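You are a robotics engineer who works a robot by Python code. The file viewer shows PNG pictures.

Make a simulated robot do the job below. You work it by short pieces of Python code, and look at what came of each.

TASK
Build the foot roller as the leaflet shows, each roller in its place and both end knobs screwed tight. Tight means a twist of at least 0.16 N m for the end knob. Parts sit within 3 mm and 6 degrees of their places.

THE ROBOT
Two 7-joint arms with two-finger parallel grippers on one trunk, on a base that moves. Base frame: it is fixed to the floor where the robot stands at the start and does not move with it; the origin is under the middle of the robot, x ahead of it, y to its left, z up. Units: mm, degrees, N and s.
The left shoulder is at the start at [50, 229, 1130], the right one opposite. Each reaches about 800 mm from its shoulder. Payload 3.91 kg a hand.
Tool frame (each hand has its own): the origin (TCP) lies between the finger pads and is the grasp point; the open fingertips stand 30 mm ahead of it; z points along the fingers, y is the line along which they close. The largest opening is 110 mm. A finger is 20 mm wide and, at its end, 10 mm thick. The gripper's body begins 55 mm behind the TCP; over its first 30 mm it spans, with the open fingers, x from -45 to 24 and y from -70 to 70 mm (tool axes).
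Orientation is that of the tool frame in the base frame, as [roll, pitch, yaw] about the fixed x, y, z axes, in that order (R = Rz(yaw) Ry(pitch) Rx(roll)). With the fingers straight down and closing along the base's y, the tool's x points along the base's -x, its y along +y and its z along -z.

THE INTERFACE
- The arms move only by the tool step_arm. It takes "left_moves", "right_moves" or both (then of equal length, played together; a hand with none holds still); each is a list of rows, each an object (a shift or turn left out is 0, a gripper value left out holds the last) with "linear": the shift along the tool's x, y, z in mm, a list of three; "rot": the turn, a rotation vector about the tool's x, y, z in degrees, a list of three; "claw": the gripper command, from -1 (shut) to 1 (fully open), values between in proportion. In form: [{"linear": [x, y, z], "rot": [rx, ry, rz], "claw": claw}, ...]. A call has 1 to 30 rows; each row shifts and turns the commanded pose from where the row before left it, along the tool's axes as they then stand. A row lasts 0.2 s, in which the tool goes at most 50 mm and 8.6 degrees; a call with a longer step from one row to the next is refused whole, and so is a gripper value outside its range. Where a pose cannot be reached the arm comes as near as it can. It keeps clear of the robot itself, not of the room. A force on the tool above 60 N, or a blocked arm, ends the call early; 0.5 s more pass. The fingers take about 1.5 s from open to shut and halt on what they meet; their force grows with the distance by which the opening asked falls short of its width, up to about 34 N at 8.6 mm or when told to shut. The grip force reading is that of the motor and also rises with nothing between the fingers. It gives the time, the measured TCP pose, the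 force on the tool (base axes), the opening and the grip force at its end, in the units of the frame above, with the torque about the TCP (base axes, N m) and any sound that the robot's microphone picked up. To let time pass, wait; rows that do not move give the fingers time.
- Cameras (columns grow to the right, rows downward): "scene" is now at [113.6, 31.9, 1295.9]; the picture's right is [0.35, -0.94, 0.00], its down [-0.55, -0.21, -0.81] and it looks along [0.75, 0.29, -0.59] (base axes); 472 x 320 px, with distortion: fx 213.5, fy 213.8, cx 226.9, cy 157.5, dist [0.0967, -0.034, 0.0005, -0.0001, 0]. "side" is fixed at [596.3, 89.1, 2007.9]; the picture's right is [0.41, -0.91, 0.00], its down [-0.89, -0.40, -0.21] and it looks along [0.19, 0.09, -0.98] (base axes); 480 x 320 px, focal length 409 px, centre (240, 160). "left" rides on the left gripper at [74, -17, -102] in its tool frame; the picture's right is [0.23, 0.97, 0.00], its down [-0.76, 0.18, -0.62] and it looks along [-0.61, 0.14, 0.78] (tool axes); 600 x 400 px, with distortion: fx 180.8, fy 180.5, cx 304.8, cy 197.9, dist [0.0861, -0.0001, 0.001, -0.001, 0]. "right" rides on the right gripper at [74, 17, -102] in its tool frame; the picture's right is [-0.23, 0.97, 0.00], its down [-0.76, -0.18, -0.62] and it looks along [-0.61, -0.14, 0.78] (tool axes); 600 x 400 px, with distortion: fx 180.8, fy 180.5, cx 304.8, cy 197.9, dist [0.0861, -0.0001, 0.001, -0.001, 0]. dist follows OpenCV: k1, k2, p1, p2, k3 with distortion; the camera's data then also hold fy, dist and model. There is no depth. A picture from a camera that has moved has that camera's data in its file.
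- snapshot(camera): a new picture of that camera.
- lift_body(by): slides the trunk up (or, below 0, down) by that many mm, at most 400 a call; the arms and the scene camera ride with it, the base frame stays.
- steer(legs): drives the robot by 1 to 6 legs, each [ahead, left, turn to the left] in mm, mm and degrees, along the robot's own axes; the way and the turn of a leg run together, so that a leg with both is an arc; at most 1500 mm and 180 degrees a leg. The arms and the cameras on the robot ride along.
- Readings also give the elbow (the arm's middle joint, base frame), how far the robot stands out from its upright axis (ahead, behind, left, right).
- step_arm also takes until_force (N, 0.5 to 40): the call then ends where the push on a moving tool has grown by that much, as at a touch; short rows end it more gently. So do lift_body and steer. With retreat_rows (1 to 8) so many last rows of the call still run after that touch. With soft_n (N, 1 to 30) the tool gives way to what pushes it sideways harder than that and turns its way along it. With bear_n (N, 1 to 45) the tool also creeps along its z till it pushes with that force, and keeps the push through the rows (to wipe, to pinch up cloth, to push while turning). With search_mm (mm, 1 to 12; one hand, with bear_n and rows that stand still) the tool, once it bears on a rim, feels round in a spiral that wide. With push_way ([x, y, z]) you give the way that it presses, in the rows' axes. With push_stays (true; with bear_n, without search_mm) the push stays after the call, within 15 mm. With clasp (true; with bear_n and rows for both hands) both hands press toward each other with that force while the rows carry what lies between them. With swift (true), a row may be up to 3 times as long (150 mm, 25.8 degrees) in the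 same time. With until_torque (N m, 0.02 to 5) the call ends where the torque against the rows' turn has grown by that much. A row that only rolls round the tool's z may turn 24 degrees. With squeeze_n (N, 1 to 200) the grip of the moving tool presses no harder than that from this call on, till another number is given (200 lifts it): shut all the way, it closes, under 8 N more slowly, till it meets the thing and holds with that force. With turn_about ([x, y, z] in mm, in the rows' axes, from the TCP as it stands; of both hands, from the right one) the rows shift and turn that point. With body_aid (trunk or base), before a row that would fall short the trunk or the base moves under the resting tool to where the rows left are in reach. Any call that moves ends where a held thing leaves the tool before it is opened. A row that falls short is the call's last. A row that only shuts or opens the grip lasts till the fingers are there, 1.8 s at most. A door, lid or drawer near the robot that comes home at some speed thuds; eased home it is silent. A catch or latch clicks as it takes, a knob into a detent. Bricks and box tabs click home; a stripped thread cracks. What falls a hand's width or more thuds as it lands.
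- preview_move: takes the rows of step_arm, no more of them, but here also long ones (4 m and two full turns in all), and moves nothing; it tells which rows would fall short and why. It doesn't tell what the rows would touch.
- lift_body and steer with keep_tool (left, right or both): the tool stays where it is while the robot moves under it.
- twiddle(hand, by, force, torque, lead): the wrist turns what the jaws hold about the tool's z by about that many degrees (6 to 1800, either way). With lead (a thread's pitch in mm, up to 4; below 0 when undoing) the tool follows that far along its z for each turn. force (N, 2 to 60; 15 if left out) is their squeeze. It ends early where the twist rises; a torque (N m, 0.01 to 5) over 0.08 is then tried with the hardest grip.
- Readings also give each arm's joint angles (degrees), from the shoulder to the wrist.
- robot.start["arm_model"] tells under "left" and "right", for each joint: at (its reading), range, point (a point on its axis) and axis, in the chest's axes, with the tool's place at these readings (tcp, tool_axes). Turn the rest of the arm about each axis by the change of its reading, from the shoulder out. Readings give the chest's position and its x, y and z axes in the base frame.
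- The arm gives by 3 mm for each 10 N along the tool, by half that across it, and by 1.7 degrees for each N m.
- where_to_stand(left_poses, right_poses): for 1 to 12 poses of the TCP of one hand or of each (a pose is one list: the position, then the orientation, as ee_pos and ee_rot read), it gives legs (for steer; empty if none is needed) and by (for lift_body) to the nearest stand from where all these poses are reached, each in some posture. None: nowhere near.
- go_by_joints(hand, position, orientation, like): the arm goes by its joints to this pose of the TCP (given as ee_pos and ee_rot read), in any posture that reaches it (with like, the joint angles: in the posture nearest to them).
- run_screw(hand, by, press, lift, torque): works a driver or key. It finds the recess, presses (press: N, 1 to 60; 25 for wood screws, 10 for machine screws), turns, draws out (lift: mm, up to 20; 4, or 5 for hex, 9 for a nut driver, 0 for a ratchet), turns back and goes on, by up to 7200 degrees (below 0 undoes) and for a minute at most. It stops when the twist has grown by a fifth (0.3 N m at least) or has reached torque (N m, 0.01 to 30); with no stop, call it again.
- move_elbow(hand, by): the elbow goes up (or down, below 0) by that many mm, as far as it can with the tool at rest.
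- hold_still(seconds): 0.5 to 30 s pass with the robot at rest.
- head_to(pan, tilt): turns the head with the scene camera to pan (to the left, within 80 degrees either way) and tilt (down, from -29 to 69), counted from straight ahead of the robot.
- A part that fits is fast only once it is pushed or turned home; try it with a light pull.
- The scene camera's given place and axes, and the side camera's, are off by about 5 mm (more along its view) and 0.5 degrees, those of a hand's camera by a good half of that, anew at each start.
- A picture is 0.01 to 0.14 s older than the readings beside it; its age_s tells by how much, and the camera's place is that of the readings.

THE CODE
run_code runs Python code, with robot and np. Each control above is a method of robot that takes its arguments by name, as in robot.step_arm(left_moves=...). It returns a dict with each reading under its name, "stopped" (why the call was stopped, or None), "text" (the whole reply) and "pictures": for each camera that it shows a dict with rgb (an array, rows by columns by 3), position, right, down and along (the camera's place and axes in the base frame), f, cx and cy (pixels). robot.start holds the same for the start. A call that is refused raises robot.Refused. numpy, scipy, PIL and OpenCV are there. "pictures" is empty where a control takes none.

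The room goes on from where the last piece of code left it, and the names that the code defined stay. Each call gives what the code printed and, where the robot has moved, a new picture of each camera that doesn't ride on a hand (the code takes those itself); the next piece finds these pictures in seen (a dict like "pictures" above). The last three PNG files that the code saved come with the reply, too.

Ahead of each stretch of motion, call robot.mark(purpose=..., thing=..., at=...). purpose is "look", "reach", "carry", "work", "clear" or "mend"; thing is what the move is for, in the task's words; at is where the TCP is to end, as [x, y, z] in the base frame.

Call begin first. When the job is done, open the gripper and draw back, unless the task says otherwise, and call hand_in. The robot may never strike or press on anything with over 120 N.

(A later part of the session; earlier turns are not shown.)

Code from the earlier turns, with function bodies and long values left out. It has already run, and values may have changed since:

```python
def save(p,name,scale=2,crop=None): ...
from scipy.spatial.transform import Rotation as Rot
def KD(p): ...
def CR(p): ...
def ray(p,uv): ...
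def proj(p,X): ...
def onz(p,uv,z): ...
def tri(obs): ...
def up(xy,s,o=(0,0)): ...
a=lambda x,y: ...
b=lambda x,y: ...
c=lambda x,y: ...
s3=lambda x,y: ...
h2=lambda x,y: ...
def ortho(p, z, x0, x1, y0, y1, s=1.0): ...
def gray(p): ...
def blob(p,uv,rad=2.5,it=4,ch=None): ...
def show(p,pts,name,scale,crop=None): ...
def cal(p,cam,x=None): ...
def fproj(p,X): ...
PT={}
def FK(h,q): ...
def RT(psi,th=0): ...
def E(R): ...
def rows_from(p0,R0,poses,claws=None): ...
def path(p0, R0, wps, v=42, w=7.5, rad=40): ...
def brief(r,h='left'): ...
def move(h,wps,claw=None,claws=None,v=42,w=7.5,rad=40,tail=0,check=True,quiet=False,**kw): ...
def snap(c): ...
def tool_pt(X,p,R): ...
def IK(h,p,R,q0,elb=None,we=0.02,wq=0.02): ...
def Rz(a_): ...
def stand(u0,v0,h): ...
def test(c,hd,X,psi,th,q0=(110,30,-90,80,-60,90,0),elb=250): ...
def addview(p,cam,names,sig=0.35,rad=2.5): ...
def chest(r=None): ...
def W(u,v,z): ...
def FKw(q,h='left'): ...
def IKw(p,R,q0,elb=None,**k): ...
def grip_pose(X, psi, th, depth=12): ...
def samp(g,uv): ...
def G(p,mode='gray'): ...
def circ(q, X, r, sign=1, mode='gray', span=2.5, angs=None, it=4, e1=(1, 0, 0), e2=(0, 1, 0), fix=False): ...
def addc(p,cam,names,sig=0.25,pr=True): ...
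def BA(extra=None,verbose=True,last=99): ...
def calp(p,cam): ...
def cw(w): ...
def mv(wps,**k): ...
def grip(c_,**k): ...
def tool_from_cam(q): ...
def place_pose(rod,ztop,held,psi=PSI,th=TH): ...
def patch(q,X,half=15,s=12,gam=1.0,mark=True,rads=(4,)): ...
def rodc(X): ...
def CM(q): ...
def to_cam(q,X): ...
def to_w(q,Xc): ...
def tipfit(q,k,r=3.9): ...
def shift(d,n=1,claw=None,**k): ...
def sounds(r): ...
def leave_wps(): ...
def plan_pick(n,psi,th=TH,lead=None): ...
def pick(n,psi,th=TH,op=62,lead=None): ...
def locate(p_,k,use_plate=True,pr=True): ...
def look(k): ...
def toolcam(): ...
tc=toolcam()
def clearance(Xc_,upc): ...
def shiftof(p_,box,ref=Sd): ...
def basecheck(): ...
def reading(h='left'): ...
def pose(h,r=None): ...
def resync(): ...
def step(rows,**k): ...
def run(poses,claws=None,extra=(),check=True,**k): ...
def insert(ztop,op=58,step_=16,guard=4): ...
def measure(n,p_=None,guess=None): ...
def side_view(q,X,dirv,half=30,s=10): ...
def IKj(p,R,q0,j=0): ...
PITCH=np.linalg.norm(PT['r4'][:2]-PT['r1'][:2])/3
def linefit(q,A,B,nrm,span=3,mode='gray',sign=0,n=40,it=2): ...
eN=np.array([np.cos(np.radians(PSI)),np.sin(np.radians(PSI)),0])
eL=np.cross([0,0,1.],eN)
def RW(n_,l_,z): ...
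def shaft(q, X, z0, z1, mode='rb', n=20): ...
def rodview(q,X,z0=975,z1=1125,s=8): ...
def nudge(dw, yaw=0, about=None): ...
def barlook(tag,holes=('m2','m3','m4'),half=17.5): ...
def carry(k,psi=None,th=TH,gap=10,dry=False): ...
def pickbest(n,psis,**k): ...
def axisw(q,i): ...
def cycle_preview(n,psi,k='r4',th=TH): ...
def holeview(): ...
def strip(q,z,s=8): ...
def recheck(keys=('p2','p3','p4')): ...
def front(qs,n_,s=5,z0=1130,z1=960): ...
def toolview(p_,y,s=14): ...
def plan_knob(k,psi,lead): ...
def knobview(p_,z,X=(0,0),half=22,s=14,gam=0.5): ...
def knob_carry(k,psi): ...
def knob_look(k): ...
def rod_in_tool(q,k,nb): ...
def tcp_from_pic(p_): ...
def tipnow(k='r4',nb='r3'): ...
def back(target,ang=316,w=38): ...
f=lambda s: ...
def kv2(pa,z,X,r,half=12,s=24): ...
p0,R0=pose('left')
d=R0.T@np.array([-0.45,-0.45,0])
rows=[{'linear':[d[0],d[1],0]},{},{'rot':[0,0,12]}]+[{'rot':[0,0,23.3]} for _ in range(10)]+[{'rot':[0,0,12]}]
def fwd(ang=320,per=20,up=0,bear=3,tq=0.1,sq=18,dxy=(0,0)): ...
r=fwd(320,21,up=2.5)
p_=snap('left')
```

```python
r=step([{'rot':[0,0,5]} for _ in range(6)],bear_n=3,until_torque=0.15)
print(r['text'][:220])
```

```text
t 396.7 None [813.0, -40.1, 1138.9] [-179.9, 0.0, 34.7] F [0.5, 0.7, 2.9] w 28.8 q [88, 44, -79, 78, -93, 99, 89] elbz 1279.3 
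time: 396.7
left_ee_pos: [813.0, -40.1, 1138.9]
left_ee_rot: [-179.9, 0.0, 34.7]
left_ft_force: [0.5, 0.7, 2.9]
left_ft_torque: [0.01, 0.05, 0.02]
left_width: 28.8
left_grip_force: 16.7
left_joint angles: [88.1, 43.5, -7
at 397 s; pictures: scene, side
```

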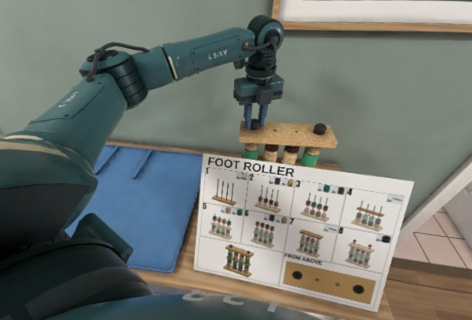

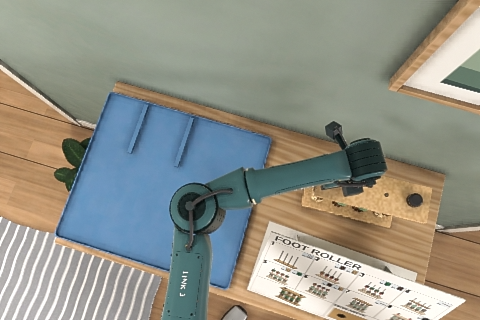

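```python
rows=[{'rot':[0,0,10]}]+[{'rot':[0,0,21]} for _ in range(11)]+[{'rot':[0,0,8]}]
assert 'every row is in reach' in robot.preview_move(left_moves=rows)['text']
r=step(rows,bear_n=3,until_torque=0.15)
print(r['text'][:220])
p_=snap('left'); print(p_['position']); save(knobview(p_,15),'kv.png',1)
```

```text
t 399.9 None [812.8, -38.5, 1138.7] [-179.8, 0.0, 145.7] F [1.5, -0.3, 2.5] w 28.8 q [88, 44, -80, 78, -93, 99, -160] elbz 1285.5 
time: 399.9
left_ee_pos: [812.8, -38.5, 1138.7]
left_ee_rot: [-179.8, 0.0, 145.7]
left_ft_force: [1.5, -0.3, 2.5]
left_ft_torque: [0.03, 0.0, 0.01]
left_width: 28.8
left_grip_force: 16.3
left_joint angles: [88.5, 43.7, -
[ 741.6  -11.5 1240.9]
at 400 s; pictures: scene, side, kv.png
```

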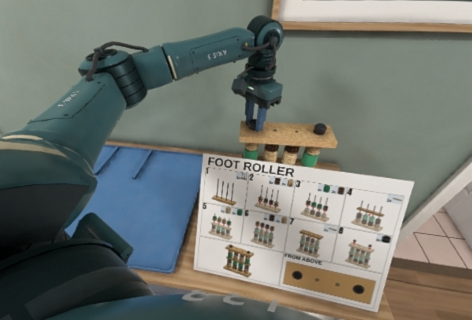

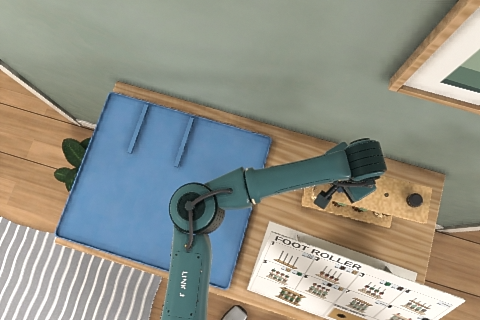

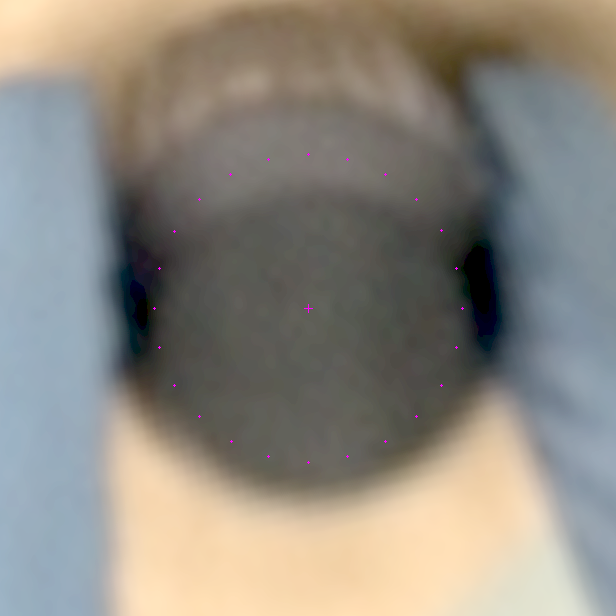

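```python
def avg(cam,n=4):
    ps_=[snap(cam) for _ in range(n)]; p=dict(ps_[-1]); p['rgb']=np.mean([x['rgb'].astype(float) for x in ps_],0).round().astype('u1'); return p
def kheight(p_,holes,rod,show_=True):
    q=cal(p_,'left'); Xs=[]
    for k in holes:
        X,r_,e=circ(q,np.r_[PT[k][:2]+[-0.5,0.5],1101],4.6,span=3); X,r_,e=circ(q,X,4.6,span=2); Xs.append(X); print(k,(X-PT[k])[:2],round(r_,2),round(e,2))
    if len(Xs)==2: print('spacing',np.linalg.norm(Xs[0]-Xs[1]))
    sg=1 if rod=='r1' else -1; ax=Xs[0]+sg*PITCH*(eL+eN*np.radians(-0.3))
    t_=dict(tc); t_['rgb']=p_['rgb']
    T,rt,e=circ(t_,np.array([-1.5,0,15.]),11.3,1,'gray',2.5,np.arange(140,221,5),fix=True)
    print('far edge x at z=15:',T[0]-11.3,'y',T[1],' axis in tool',to_w(tc,to_cam(q,ax)),'camz',q['position'][2])
    return q
A1=avg('left'); q=kheight(A1,('r2','r3'),'r1'); save(A1,'l.png',4,(180,60,400,240))
save(avg('scene'),'s.png',8,(232,95,342,155))
```

```text
r2 [-2.22 -0.76] 4.37 0.18
r3 [-1.09 -1.43] 5.14 0.18
spacing 58.958437238730646
far edge x at z=15: -14.267449751377399 y 0.10488232744933774  axis in tool [-0.16 -1.36 37.77] camz 1238.4767480363996
at 401 s; pictures: l.png, s.png
```

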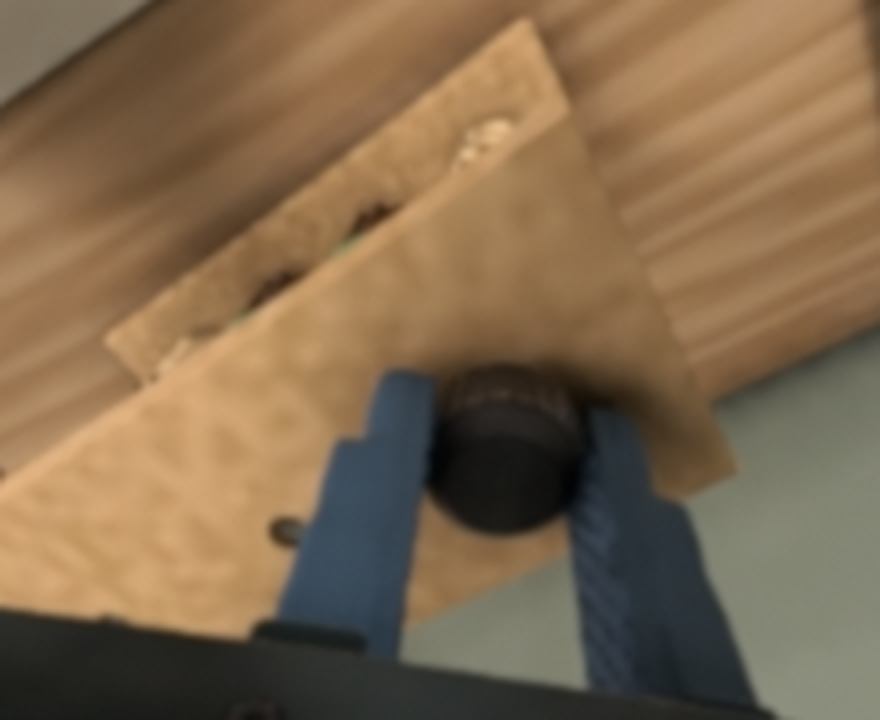

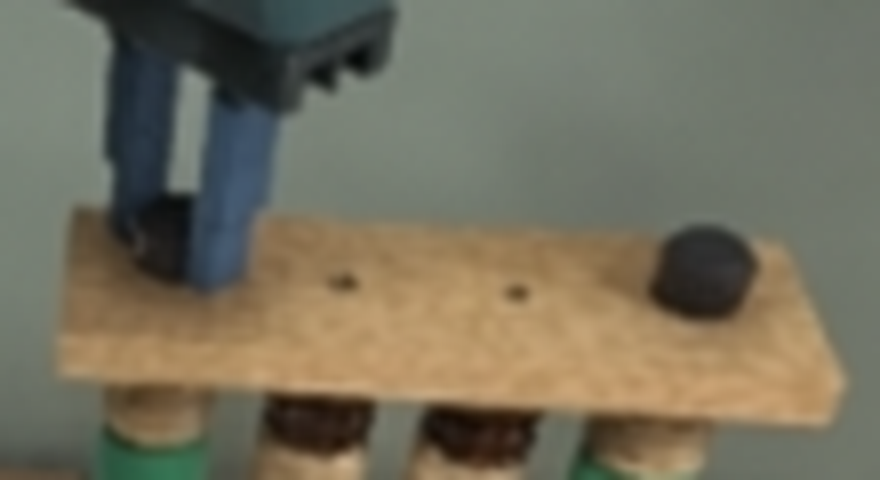

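```python
def tops(n=6):
    A=avg('scene',n); q=cal(A,'scene'); g=G(q,'gray'); out={}
    off=[]
    for k in ('r2','r3'):
        uv=fproj(q,np.r_[PT[k][:2],1100.3])[0]; U,V=np.meshgrid(np.arange(-3,3.01,.25),np.arange(-2,2.01,.25)); I=samp(g,np.stack([U.ravel()+uv[0],V.ravel()+uv[1]],1))
        w=np.clip(np.median(I)-I-0.3*(np.median(I)-I.min()),0,None); off.append([(w*U.ravel()).sum()/w.sum(),(w*V.ravel()).sum()/w.sum()])
    off=np.array(off); print('hole offsets px',off.tolist())
    for k in ('r1','r4'):
        d=PT[k][:2]-q['position'][:2]; d/=np.linalg.norm(d); zs=np.arange(1115,1135,0.1); res=[]
        for lat in (-2,0,2):
            xy=PT[k][:2]+d*11+np.array([-d[1],d[0]])*lat
            I=samp(g,fproj(q,np.c_[np.tile(xy,(len(zs),1)),zs])+off.mean(0)); gr=np.clip(np.diff(I),0,None); w=np.clip(gr-0.5*gr.max(),0,None); res.append((w*zs[1:]).sum()/w.sum())
        out[k]=np.round(res,1)
    print(out); return A
A=tops()
```

```text
hole offsets px [[0.488969232404262, -0.24537291197594194], [0.5444425130466461, -0.23748860523616172]]
{'r1': array([1126. , 1125.8, 1125.6]), 'r4': array([1122.9, 1123.4, 1123.9])}
at 401 s; pictures: none, as the robot has not moved
```

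```python
robot.mark(purpose='work',thing='end knob',at=[813,-39,1136])
r=back([812.9,-39.0,1140.5],ang=320)
p_=snap('left'); print(p_['position']); save(knobview(p_,15),'kv.png',1); A=tops()
```

```text
t 405.3 None [811.8, -40.6, 1139.6] [179.9, -0.2, 105.8] F [-0.1, -0.6, 0.0] w 37.7 q [84, 42, -72, 78, -98, 103, 160] elbz 1265.6  | read-cmd [-1.1 -1.6 -0.9] [0.27, -0.08, 0.1]
[ 775.8   26.1 1241.5]
hole offsets px [[0.6440791113800717, -0.24049936636049882], [0.49587558833341383, -0.2967080418427602]]
{'r1': array([1119. , 1117.2, 1120.2]), 'r4': array([1122.9, 1123.3, 1123.7])}
at 405 s; pictures: scene, side, kv.png
```

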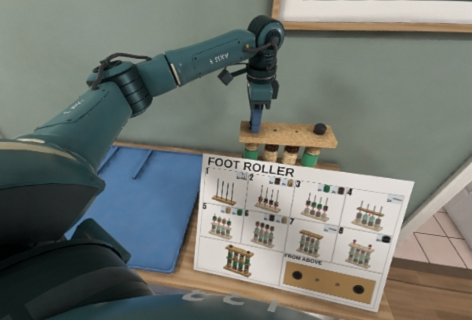

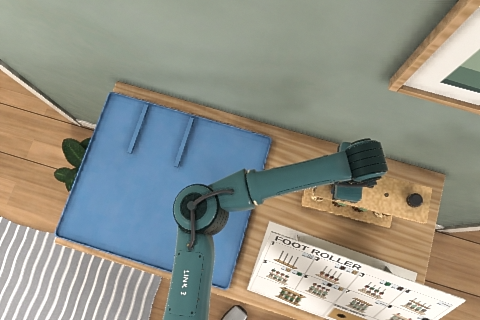

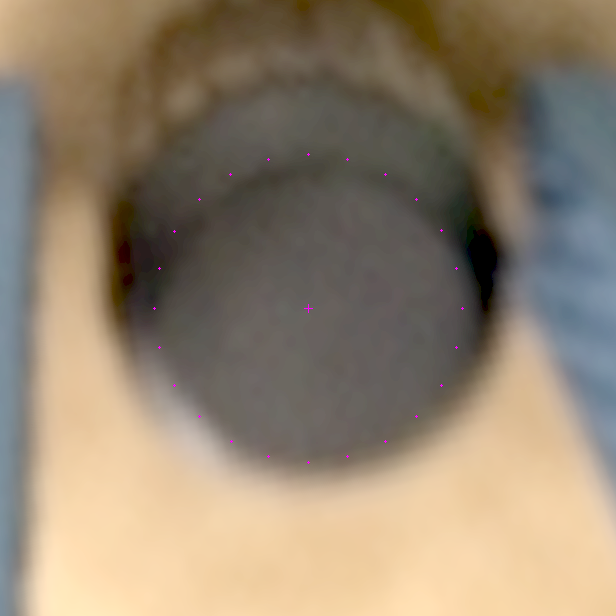

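```python
def fwd(ang=320,per=20,bear=3,tq=0.14,sq=18):
    n=int(np.ceil((ang-16)/per))
    rows=[{'claw':-1},{'rot':[0,0,9]}]+[{'rot':[0,0,(ang-16)/n]} for _ in range(n)]+[{'rot':[0,0,7]}]
    pv=robot.preview_move(left_moves=rows); assert 'every row is in reach' in pv['text'],pv['text']
    r=step(rows,bear_n=bear,until_torque=tq,squeeze_n=sq); print(r['text'][:220]); return r
robot.mark(purpose='work',thing='end knob',at=[812.5,-39.5,1137.5])
r=fwd(320,16.5)
p_=snap('left'); print(p_['position']); save(knobview(p_,15),'kv.png',1); A=tops()
```

```text
t 411.1 None [814.7, -39.1, 1137.6] [179.9, 0.2, 145.6] F [1.7, 0.2, 2.0] w 28.9 q [87, 43, -77, 78, -94, 100, -160] elbz 1279.1 
time: 411.1
left_ee_pos: [814.7, -39.1, 1137.6]
left_ee_rot: [179.9, 0.2, 145.6]
left_ft_force: [1.7, 0.2, 2.0]
left_ft_torque: [0.1, -0.14, 0.0]
left_width: 28.9
left_grip_force: 15.9
left_joint angles: [87.1, 43.4, -77
[ 741.7  -11.4 1239.5]
hole offsets px [[0.662251513641001, -0.2256215296927294], [0.48126786899007507, -0.2299487246402995]]
{'r1': array([1124.2, 1124.9, 1124.9]), 'r4': array([1122.9, 1123.3, 1123.8])}
at 411 s; pictures: scene, side, kv.png
```

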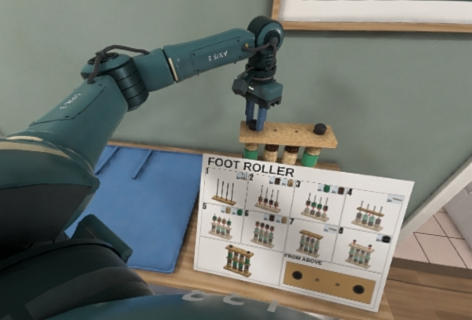

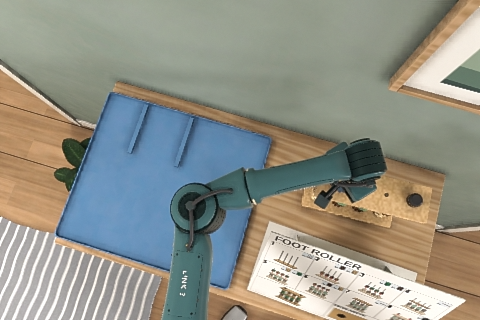

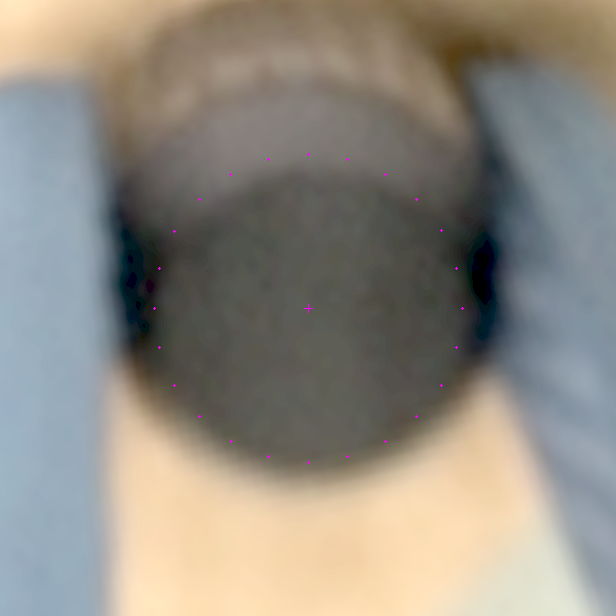

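```python
robot.mark(purpose='work',thing='end knob',at=[813.5,-39.3,1136])
r=back([814.7,-39.1,1138.8],ang=320)
p_=snap('left'); print(p_['position']); kv0=knobview(p_,15)
r=fwd(320,12.2,bear=2.5,tq=0.13)
p_=snap('left'); print(p_['position']); save(np.hstack([kv0,knobview(p_,15)]),'kv.png',1); A=tops()
```

```text
t 415.0 None [814.2, -39.4, 1137.1] [179.9, -0.4, 105.6] F [-1.0, -0.6, -0.1] w 37.7 q [81, 42, -68, 78, -100, 105, 159] elbz 1257.9  | read-cmd [-0.5 -0.3 -1.7] [0.43, 0.08, -0.0]
[ 777.1   26.6 1239.6]
t 422.1 None [813.9, -40.9, 1136.1] [179.9, 0.0, 145.1] F [2.0, 1.4, 2.8] w 29.3 q [86, 43, -76, 78, -95, 100, -161] elbz 1277.5 
time: 422.1
left_ee_pos: [813.9, -40.9, 1136.1]
left_ee_rot: [179.9, 0.0, 145.1]
left_ft_force: [2.0, 1.4, 2.8]
left_ft_torque: [0.01, -0.04, 0.04]
left_width: 29.3
left_grip_force: 15.7
left_joint angles: [86.2, 43.2, -
[ 743.   -11.8 1237.9]
hole offsets px [[0.6046348740040096, -0.22454000461194518], [0.5214284588429395, -0.2250947581255397]]
{'r1': array([1122.8, 1122.9, 1122.8]), 'r4': array([1123. , 1123.3, 1123.8])}
at 423 s; pictures: scene, side, kv.png
```

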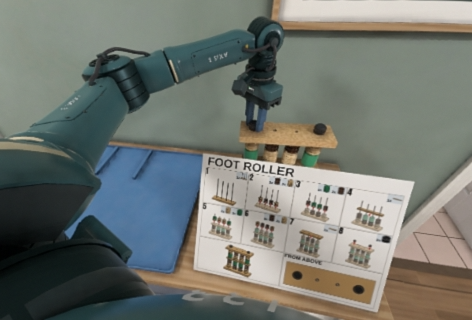

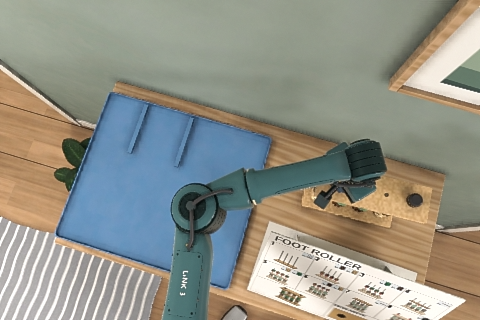

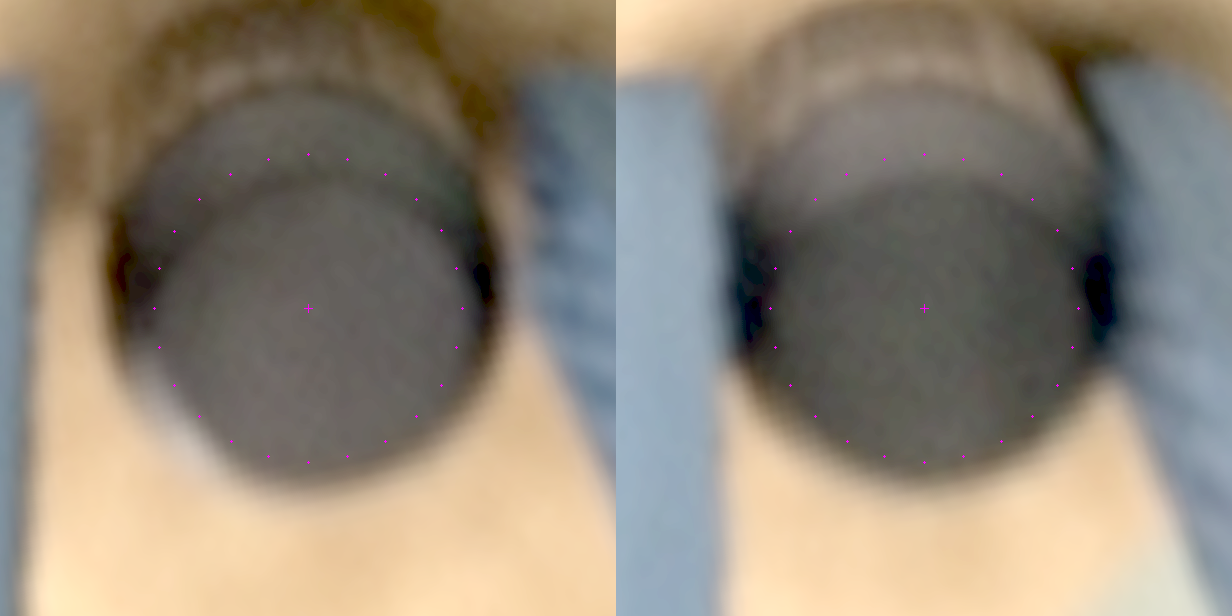

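```python
robot.mark(purpose='work',thing='end knob',at=[813.8,-40,1135.5])
r=back([814.1,-40.7,1138.2],ang=320)
p_=snap('left'); print(p_['position']); kv0=knobview(p_,15)
r=fwd(300,10.6,bear=2.5,tq=0.13)
p_=snap('left'); print(p_['position']); save(np.hstack([kv0,knobview(p_,15)]),'kv.png',1); A=tops()
```

```text
t 426.5 None [812.6, -39.3, 1139.2] [179.9, -0.1, 105.4] F [0.1, 1.0, -0.4] w 38.0 q [80, 42, -65, 78, -101, 106, 159] elbz 1253.3  | read-cmd [-1.5  1.4  1. ] [0.1, -0.05, 0.3]
[ 776.    27.4 1239.4]
t 432.4 stopped in row 23 (left hand): the torque grew by the amount asked; the commanded pose is now the measured one [813.6, -39.0, 1137.2] [-179.9, 0.1, -99.8] F [0.9, 0.6, 0.7] w 29.5 q [84, 43, -73, 78, -97, 102, -46] elbz 1266.1 
time: 432.4
left_ee_pos: [813.6, -39.0, 1137.2]
left_ee_rot: [-179.9, 0.1, -99.8]
left_ft_force: [0.9, 0.6, 0.7]
left_ft_torque: [0.01, -0.05, -0.17]
left_width: 29.5
left_grip_force: 15.6
left_joint angles: [84.1, 42.8,
[ 816.4 -113.6 1238.8]
hole offsets px [[0.4404194125398887, -0.25107563894097856], [0.5170953997721222, -0.2866762651084738]]
{'r1': array([1123.8, 1121.7, 1120.5]), 'r4': array([1123. , 1123.3, 1123.8])}
at 433 s; pictures: scene, side, kv.png
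```

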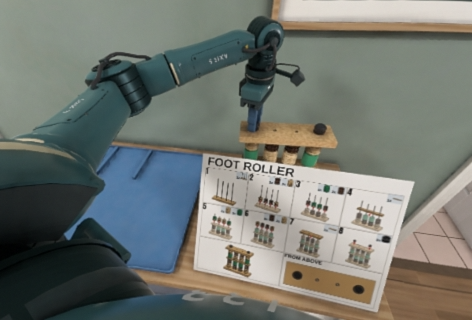

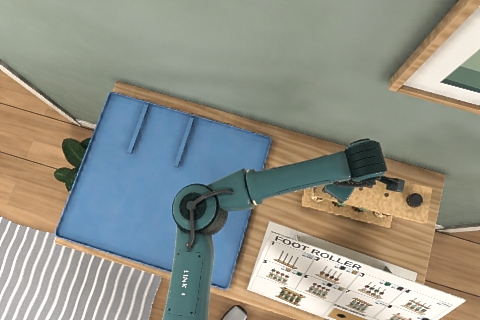

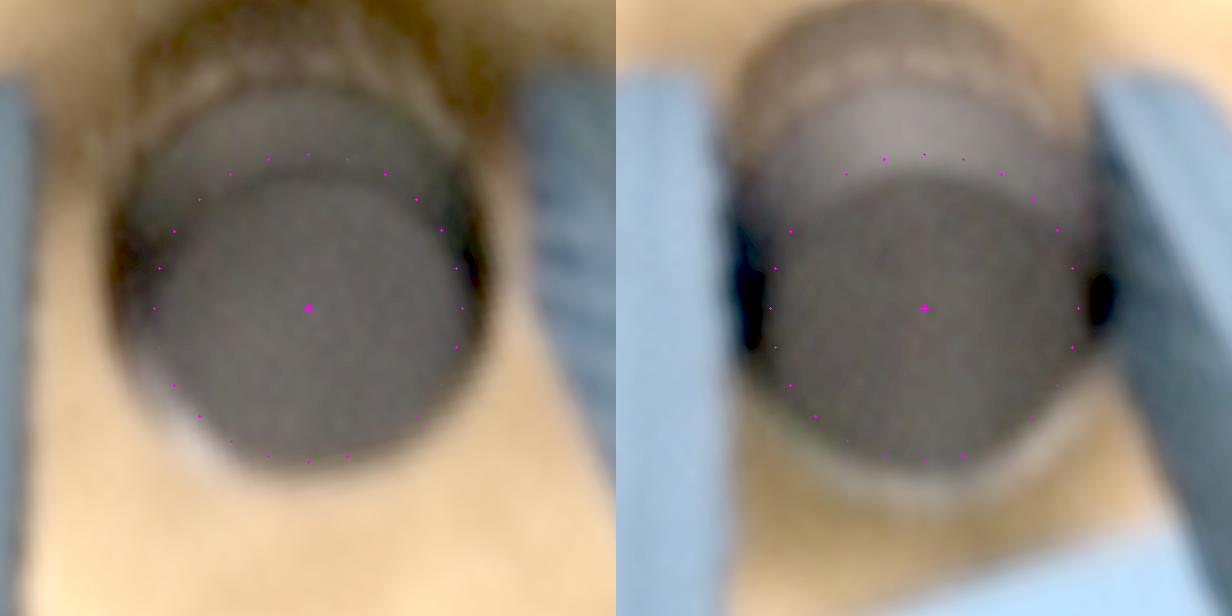

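```python
robot.mark(purpose='work',thing='end knob',at=[813.6,-39,1136.5])
r=step([{'claw':-1,'linear':[0,0,0.6],'rot':[0,0,1]},{},{},{'rot':[0,0,2]},{'rot':[0,0,2]},{},{}],squeeze_n=200)
print(r['text'][:240])
```

```text
t 434.8 None [813.9, -38.9, 1137.2] [180.0, 0.1, -104.3] F [-1.9, 0.4, -5.3] w 29.1 q [84, 43, -73, 78, -97, 102, -50] elbz 1266.1  | read-cmd [0.3 0.1 0.6] [0.01, 0.09, 0.5]
time: 434.8
left_ee_pos: [813.9, -38.9, 1137.2]
left_ee_rot: [180.0, 0.1, -104.3]
left_ft_force: [-1.9, 0.4, -5.3]
left_mean force: [-0.8, -0.39, -5.27]
left_ft_torque: [0.01, -0.04, 0.16]
left_width: 29.1
left_grip_force: 33.0
left_joint a
at 435 s; pictures: scene, side
```

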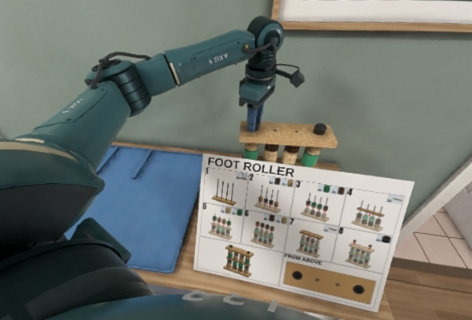

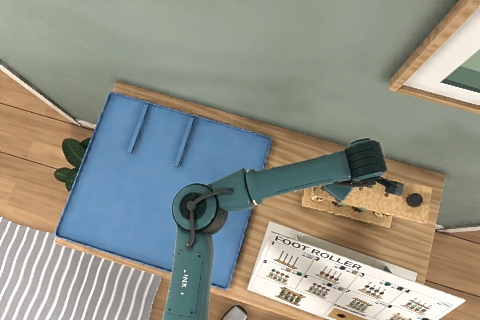

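```python
r=step([{'linear':[0,0,2.2]},{'linear':[0,0,0.5],'rot':[0,0,2]},{'rot':[0,0,3]},{'rot':[0,0,3]},{},{}])
print(r['text'][:240])
q=cal(snap('left'),'left')
for k in ('r2','r3'):
    Xn,r_,e=circ(q,np.r_[PT[k][:2],1101],4.6,span=3); Xn,r_,e=circ(q,Xn,4.6,span=2); print(k,(Xn-PT[k])[:2],r_,e)
save(q,'l.png',2)
```

```text
t 439.1 None [814.0, -38.8, 1137.2] [-180.0, 0.2, -112.0] F [0.2, -0.3, 1.9] w 29.1 q [84, 43, -73, 78, -97, 102, -58] elbz 1268.1  | read-cmd [0.25 0.15 3.  ] [0.1, -0.01, 0.55]
time: 439.1
left_ee_pos: [814.0, -38.8, 1137.2]
left_ee_rot: [-180.0, 0.2, -112.0]
left_ft_force: [0.2, -0.3, 1.9]
left_mean force: [-0.71, 0.15, 2.45]
left_ft_torque: [0.02, 0.05, 0.21]
left_width: 29.1
left_grip_force: 32.9
left_joint ang
r2 [-1.22 -1.21] 4.745761391143915 0.039129579100227296
r3 [-0.42 -0.29] 3.568618461996839 0.3672106744397192
at 439 s; pictures: scene, side, l.png
```

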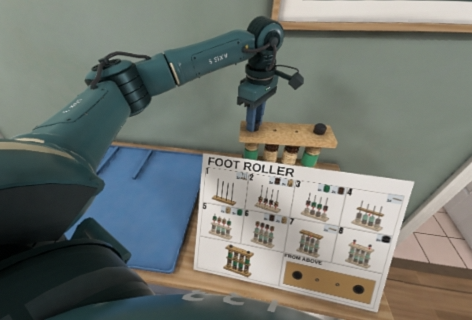

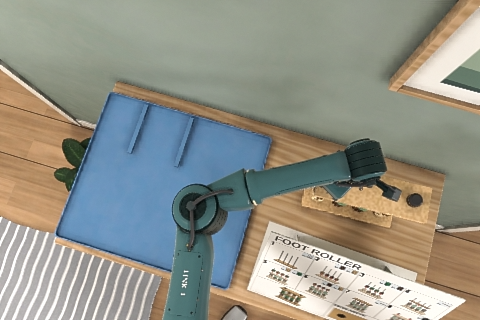

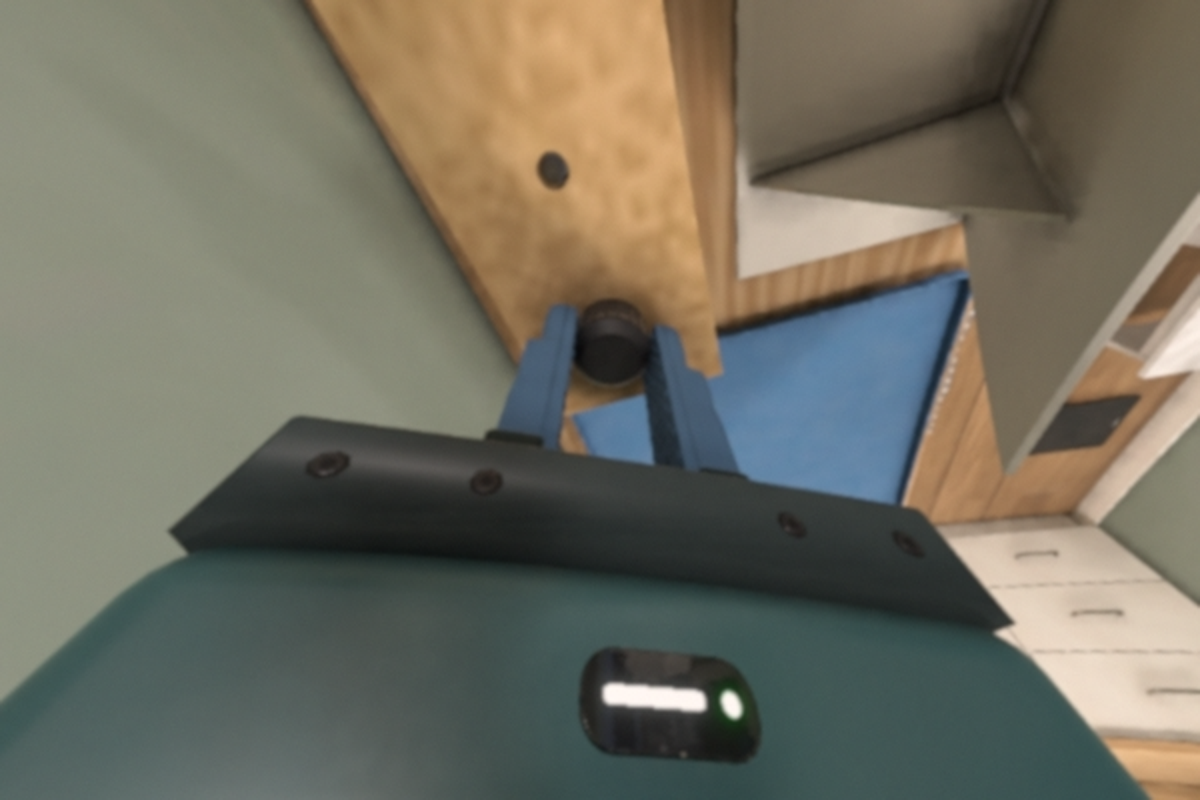

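```python
r=step([{'rot':[0,0,2]},{'rot':[0,0,3]},{'rot':[0,0,2]},{},{}])
print(r['text'][:240])
```

```text
t 443.2 None [814.0, -38.8, 1137.1] [180.0, 0.1, -119.0] F [0.7, 0.0, 2.5] w 29.1 q [84, 43, -73, 78, -97, 102, -65] elbz 1268.6  | read-cmd [0.16 0.1  1.9 ] [-0.03, 0.02, 0.37]
time: 443.2
left_ee_pos: [814.0, -38.8, 1137.1]
left_ee_rot: [180.0, 0.1, -119.0]
left_ft_force: [0.7, 0.0, 2.5]
left_mean force: [0.96, 0.0, 3.04]
left_ft_torque: [0.01, 0.03, 0.32]
left_width: 29.1
left_grip_force: 32.5
left_joint angles:
at 443 s; pictures: scene, side
```

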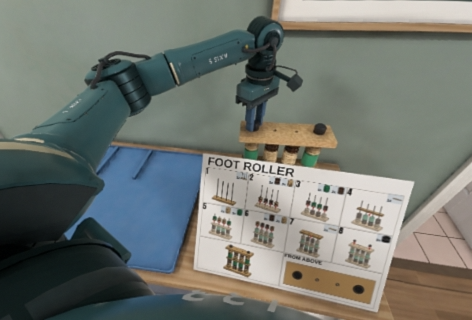

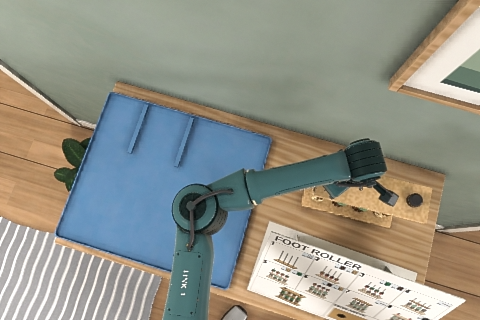

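```python
end=W(730,70,1200)
robot.mark(purpose='clear',thing='end knob',at=end.tolist())
r=step([{'claw':cw(50)}]); resync(); p0,R0=pose('left')
ps=path(p0,R0,[(p0+[0,0,62],R0),(end,R0)],v=38,w=8,rad=35)
r=run(ps,[None,None]+[1.0]*(len(ps)-2))
A=tops(8); save(A,'s.png',7,(228,105,348,185))
s=basecheck(); save(avg('side'),'sd.png',6,(290,140,460,250)); save(avg('scene'),'full.png',3,(190,105,425,320))
```

```text
t 444.1 None [814.4, -39.0, 1136.4] [180.0, 0.2, -119.4] F [0.4, -0.2, 0.3] w 49.9 q [84, 43, -73, 78, -97, 102, -66] elbz 1268.4  | read-cmd [ 0.52 -0.13  0.72] [0.06, -0.03, -0.12]
t 446.3 None [711.6, 171.3, 1199.4] [-180.0, -0.2, -119.6] F [0.3, 0.4, -0.2] w 110.0 q [94, 83, -74, 105, -84, 108, -77] elbz 1291.0  | read-cmd [-1.55  0.38 -0.6 ] [-0.35, 0.2, -0.2]
hole offsets px [[0.363619405168363, -0.15524361760011743], [0.4618649952079824, -0.18164126695872757]]
{'r1': array([1123.2, 1123.2, 1123. ]), 'r4': array([1123.3, 1123.7, 1124.1])}
base shift mm (left end, right end, tip4, leaflet, tray): ([0.10000000149011612, 0.800000011920929], 0.86) ([0.699999988079071, 1.2999999523162842], 0.58) None ([-0.0, -0.0], 1.0) ([0.10000000149011612, -0.10000000149011612], 0.99)
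at 446 s; pictures: scene, side, s.png, sd.png, full.png
```

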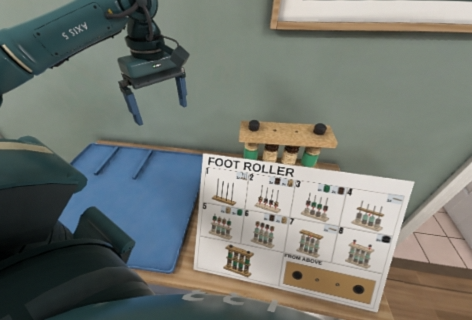

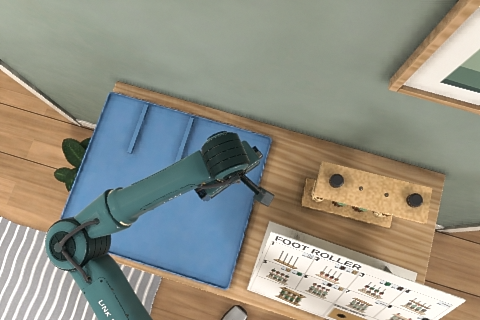

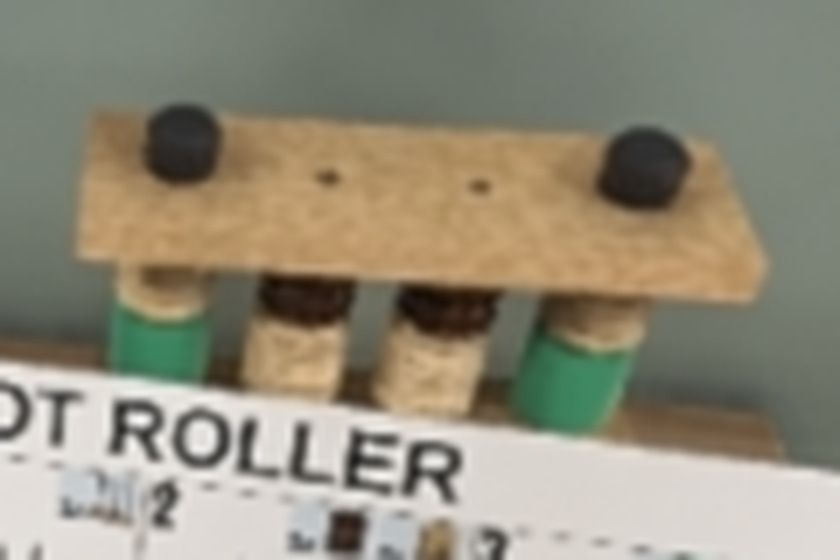

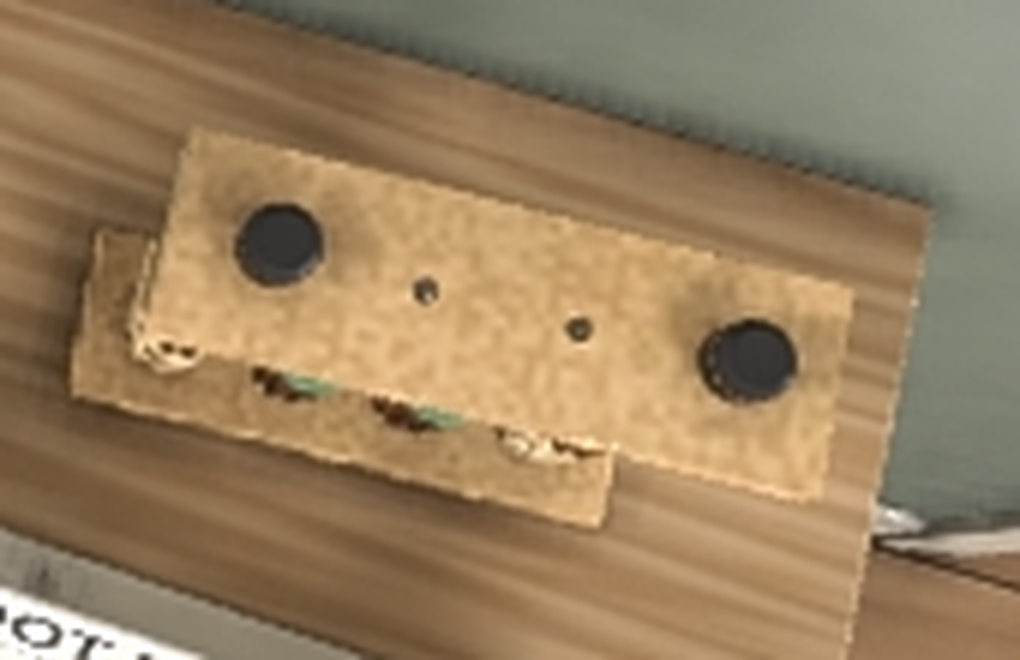

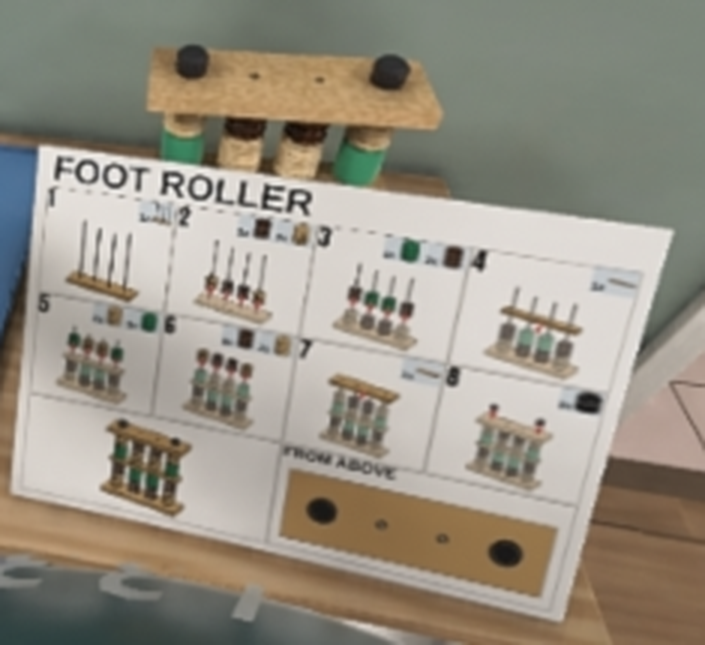

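Request:
hand_in()

```text
Handed in.
```

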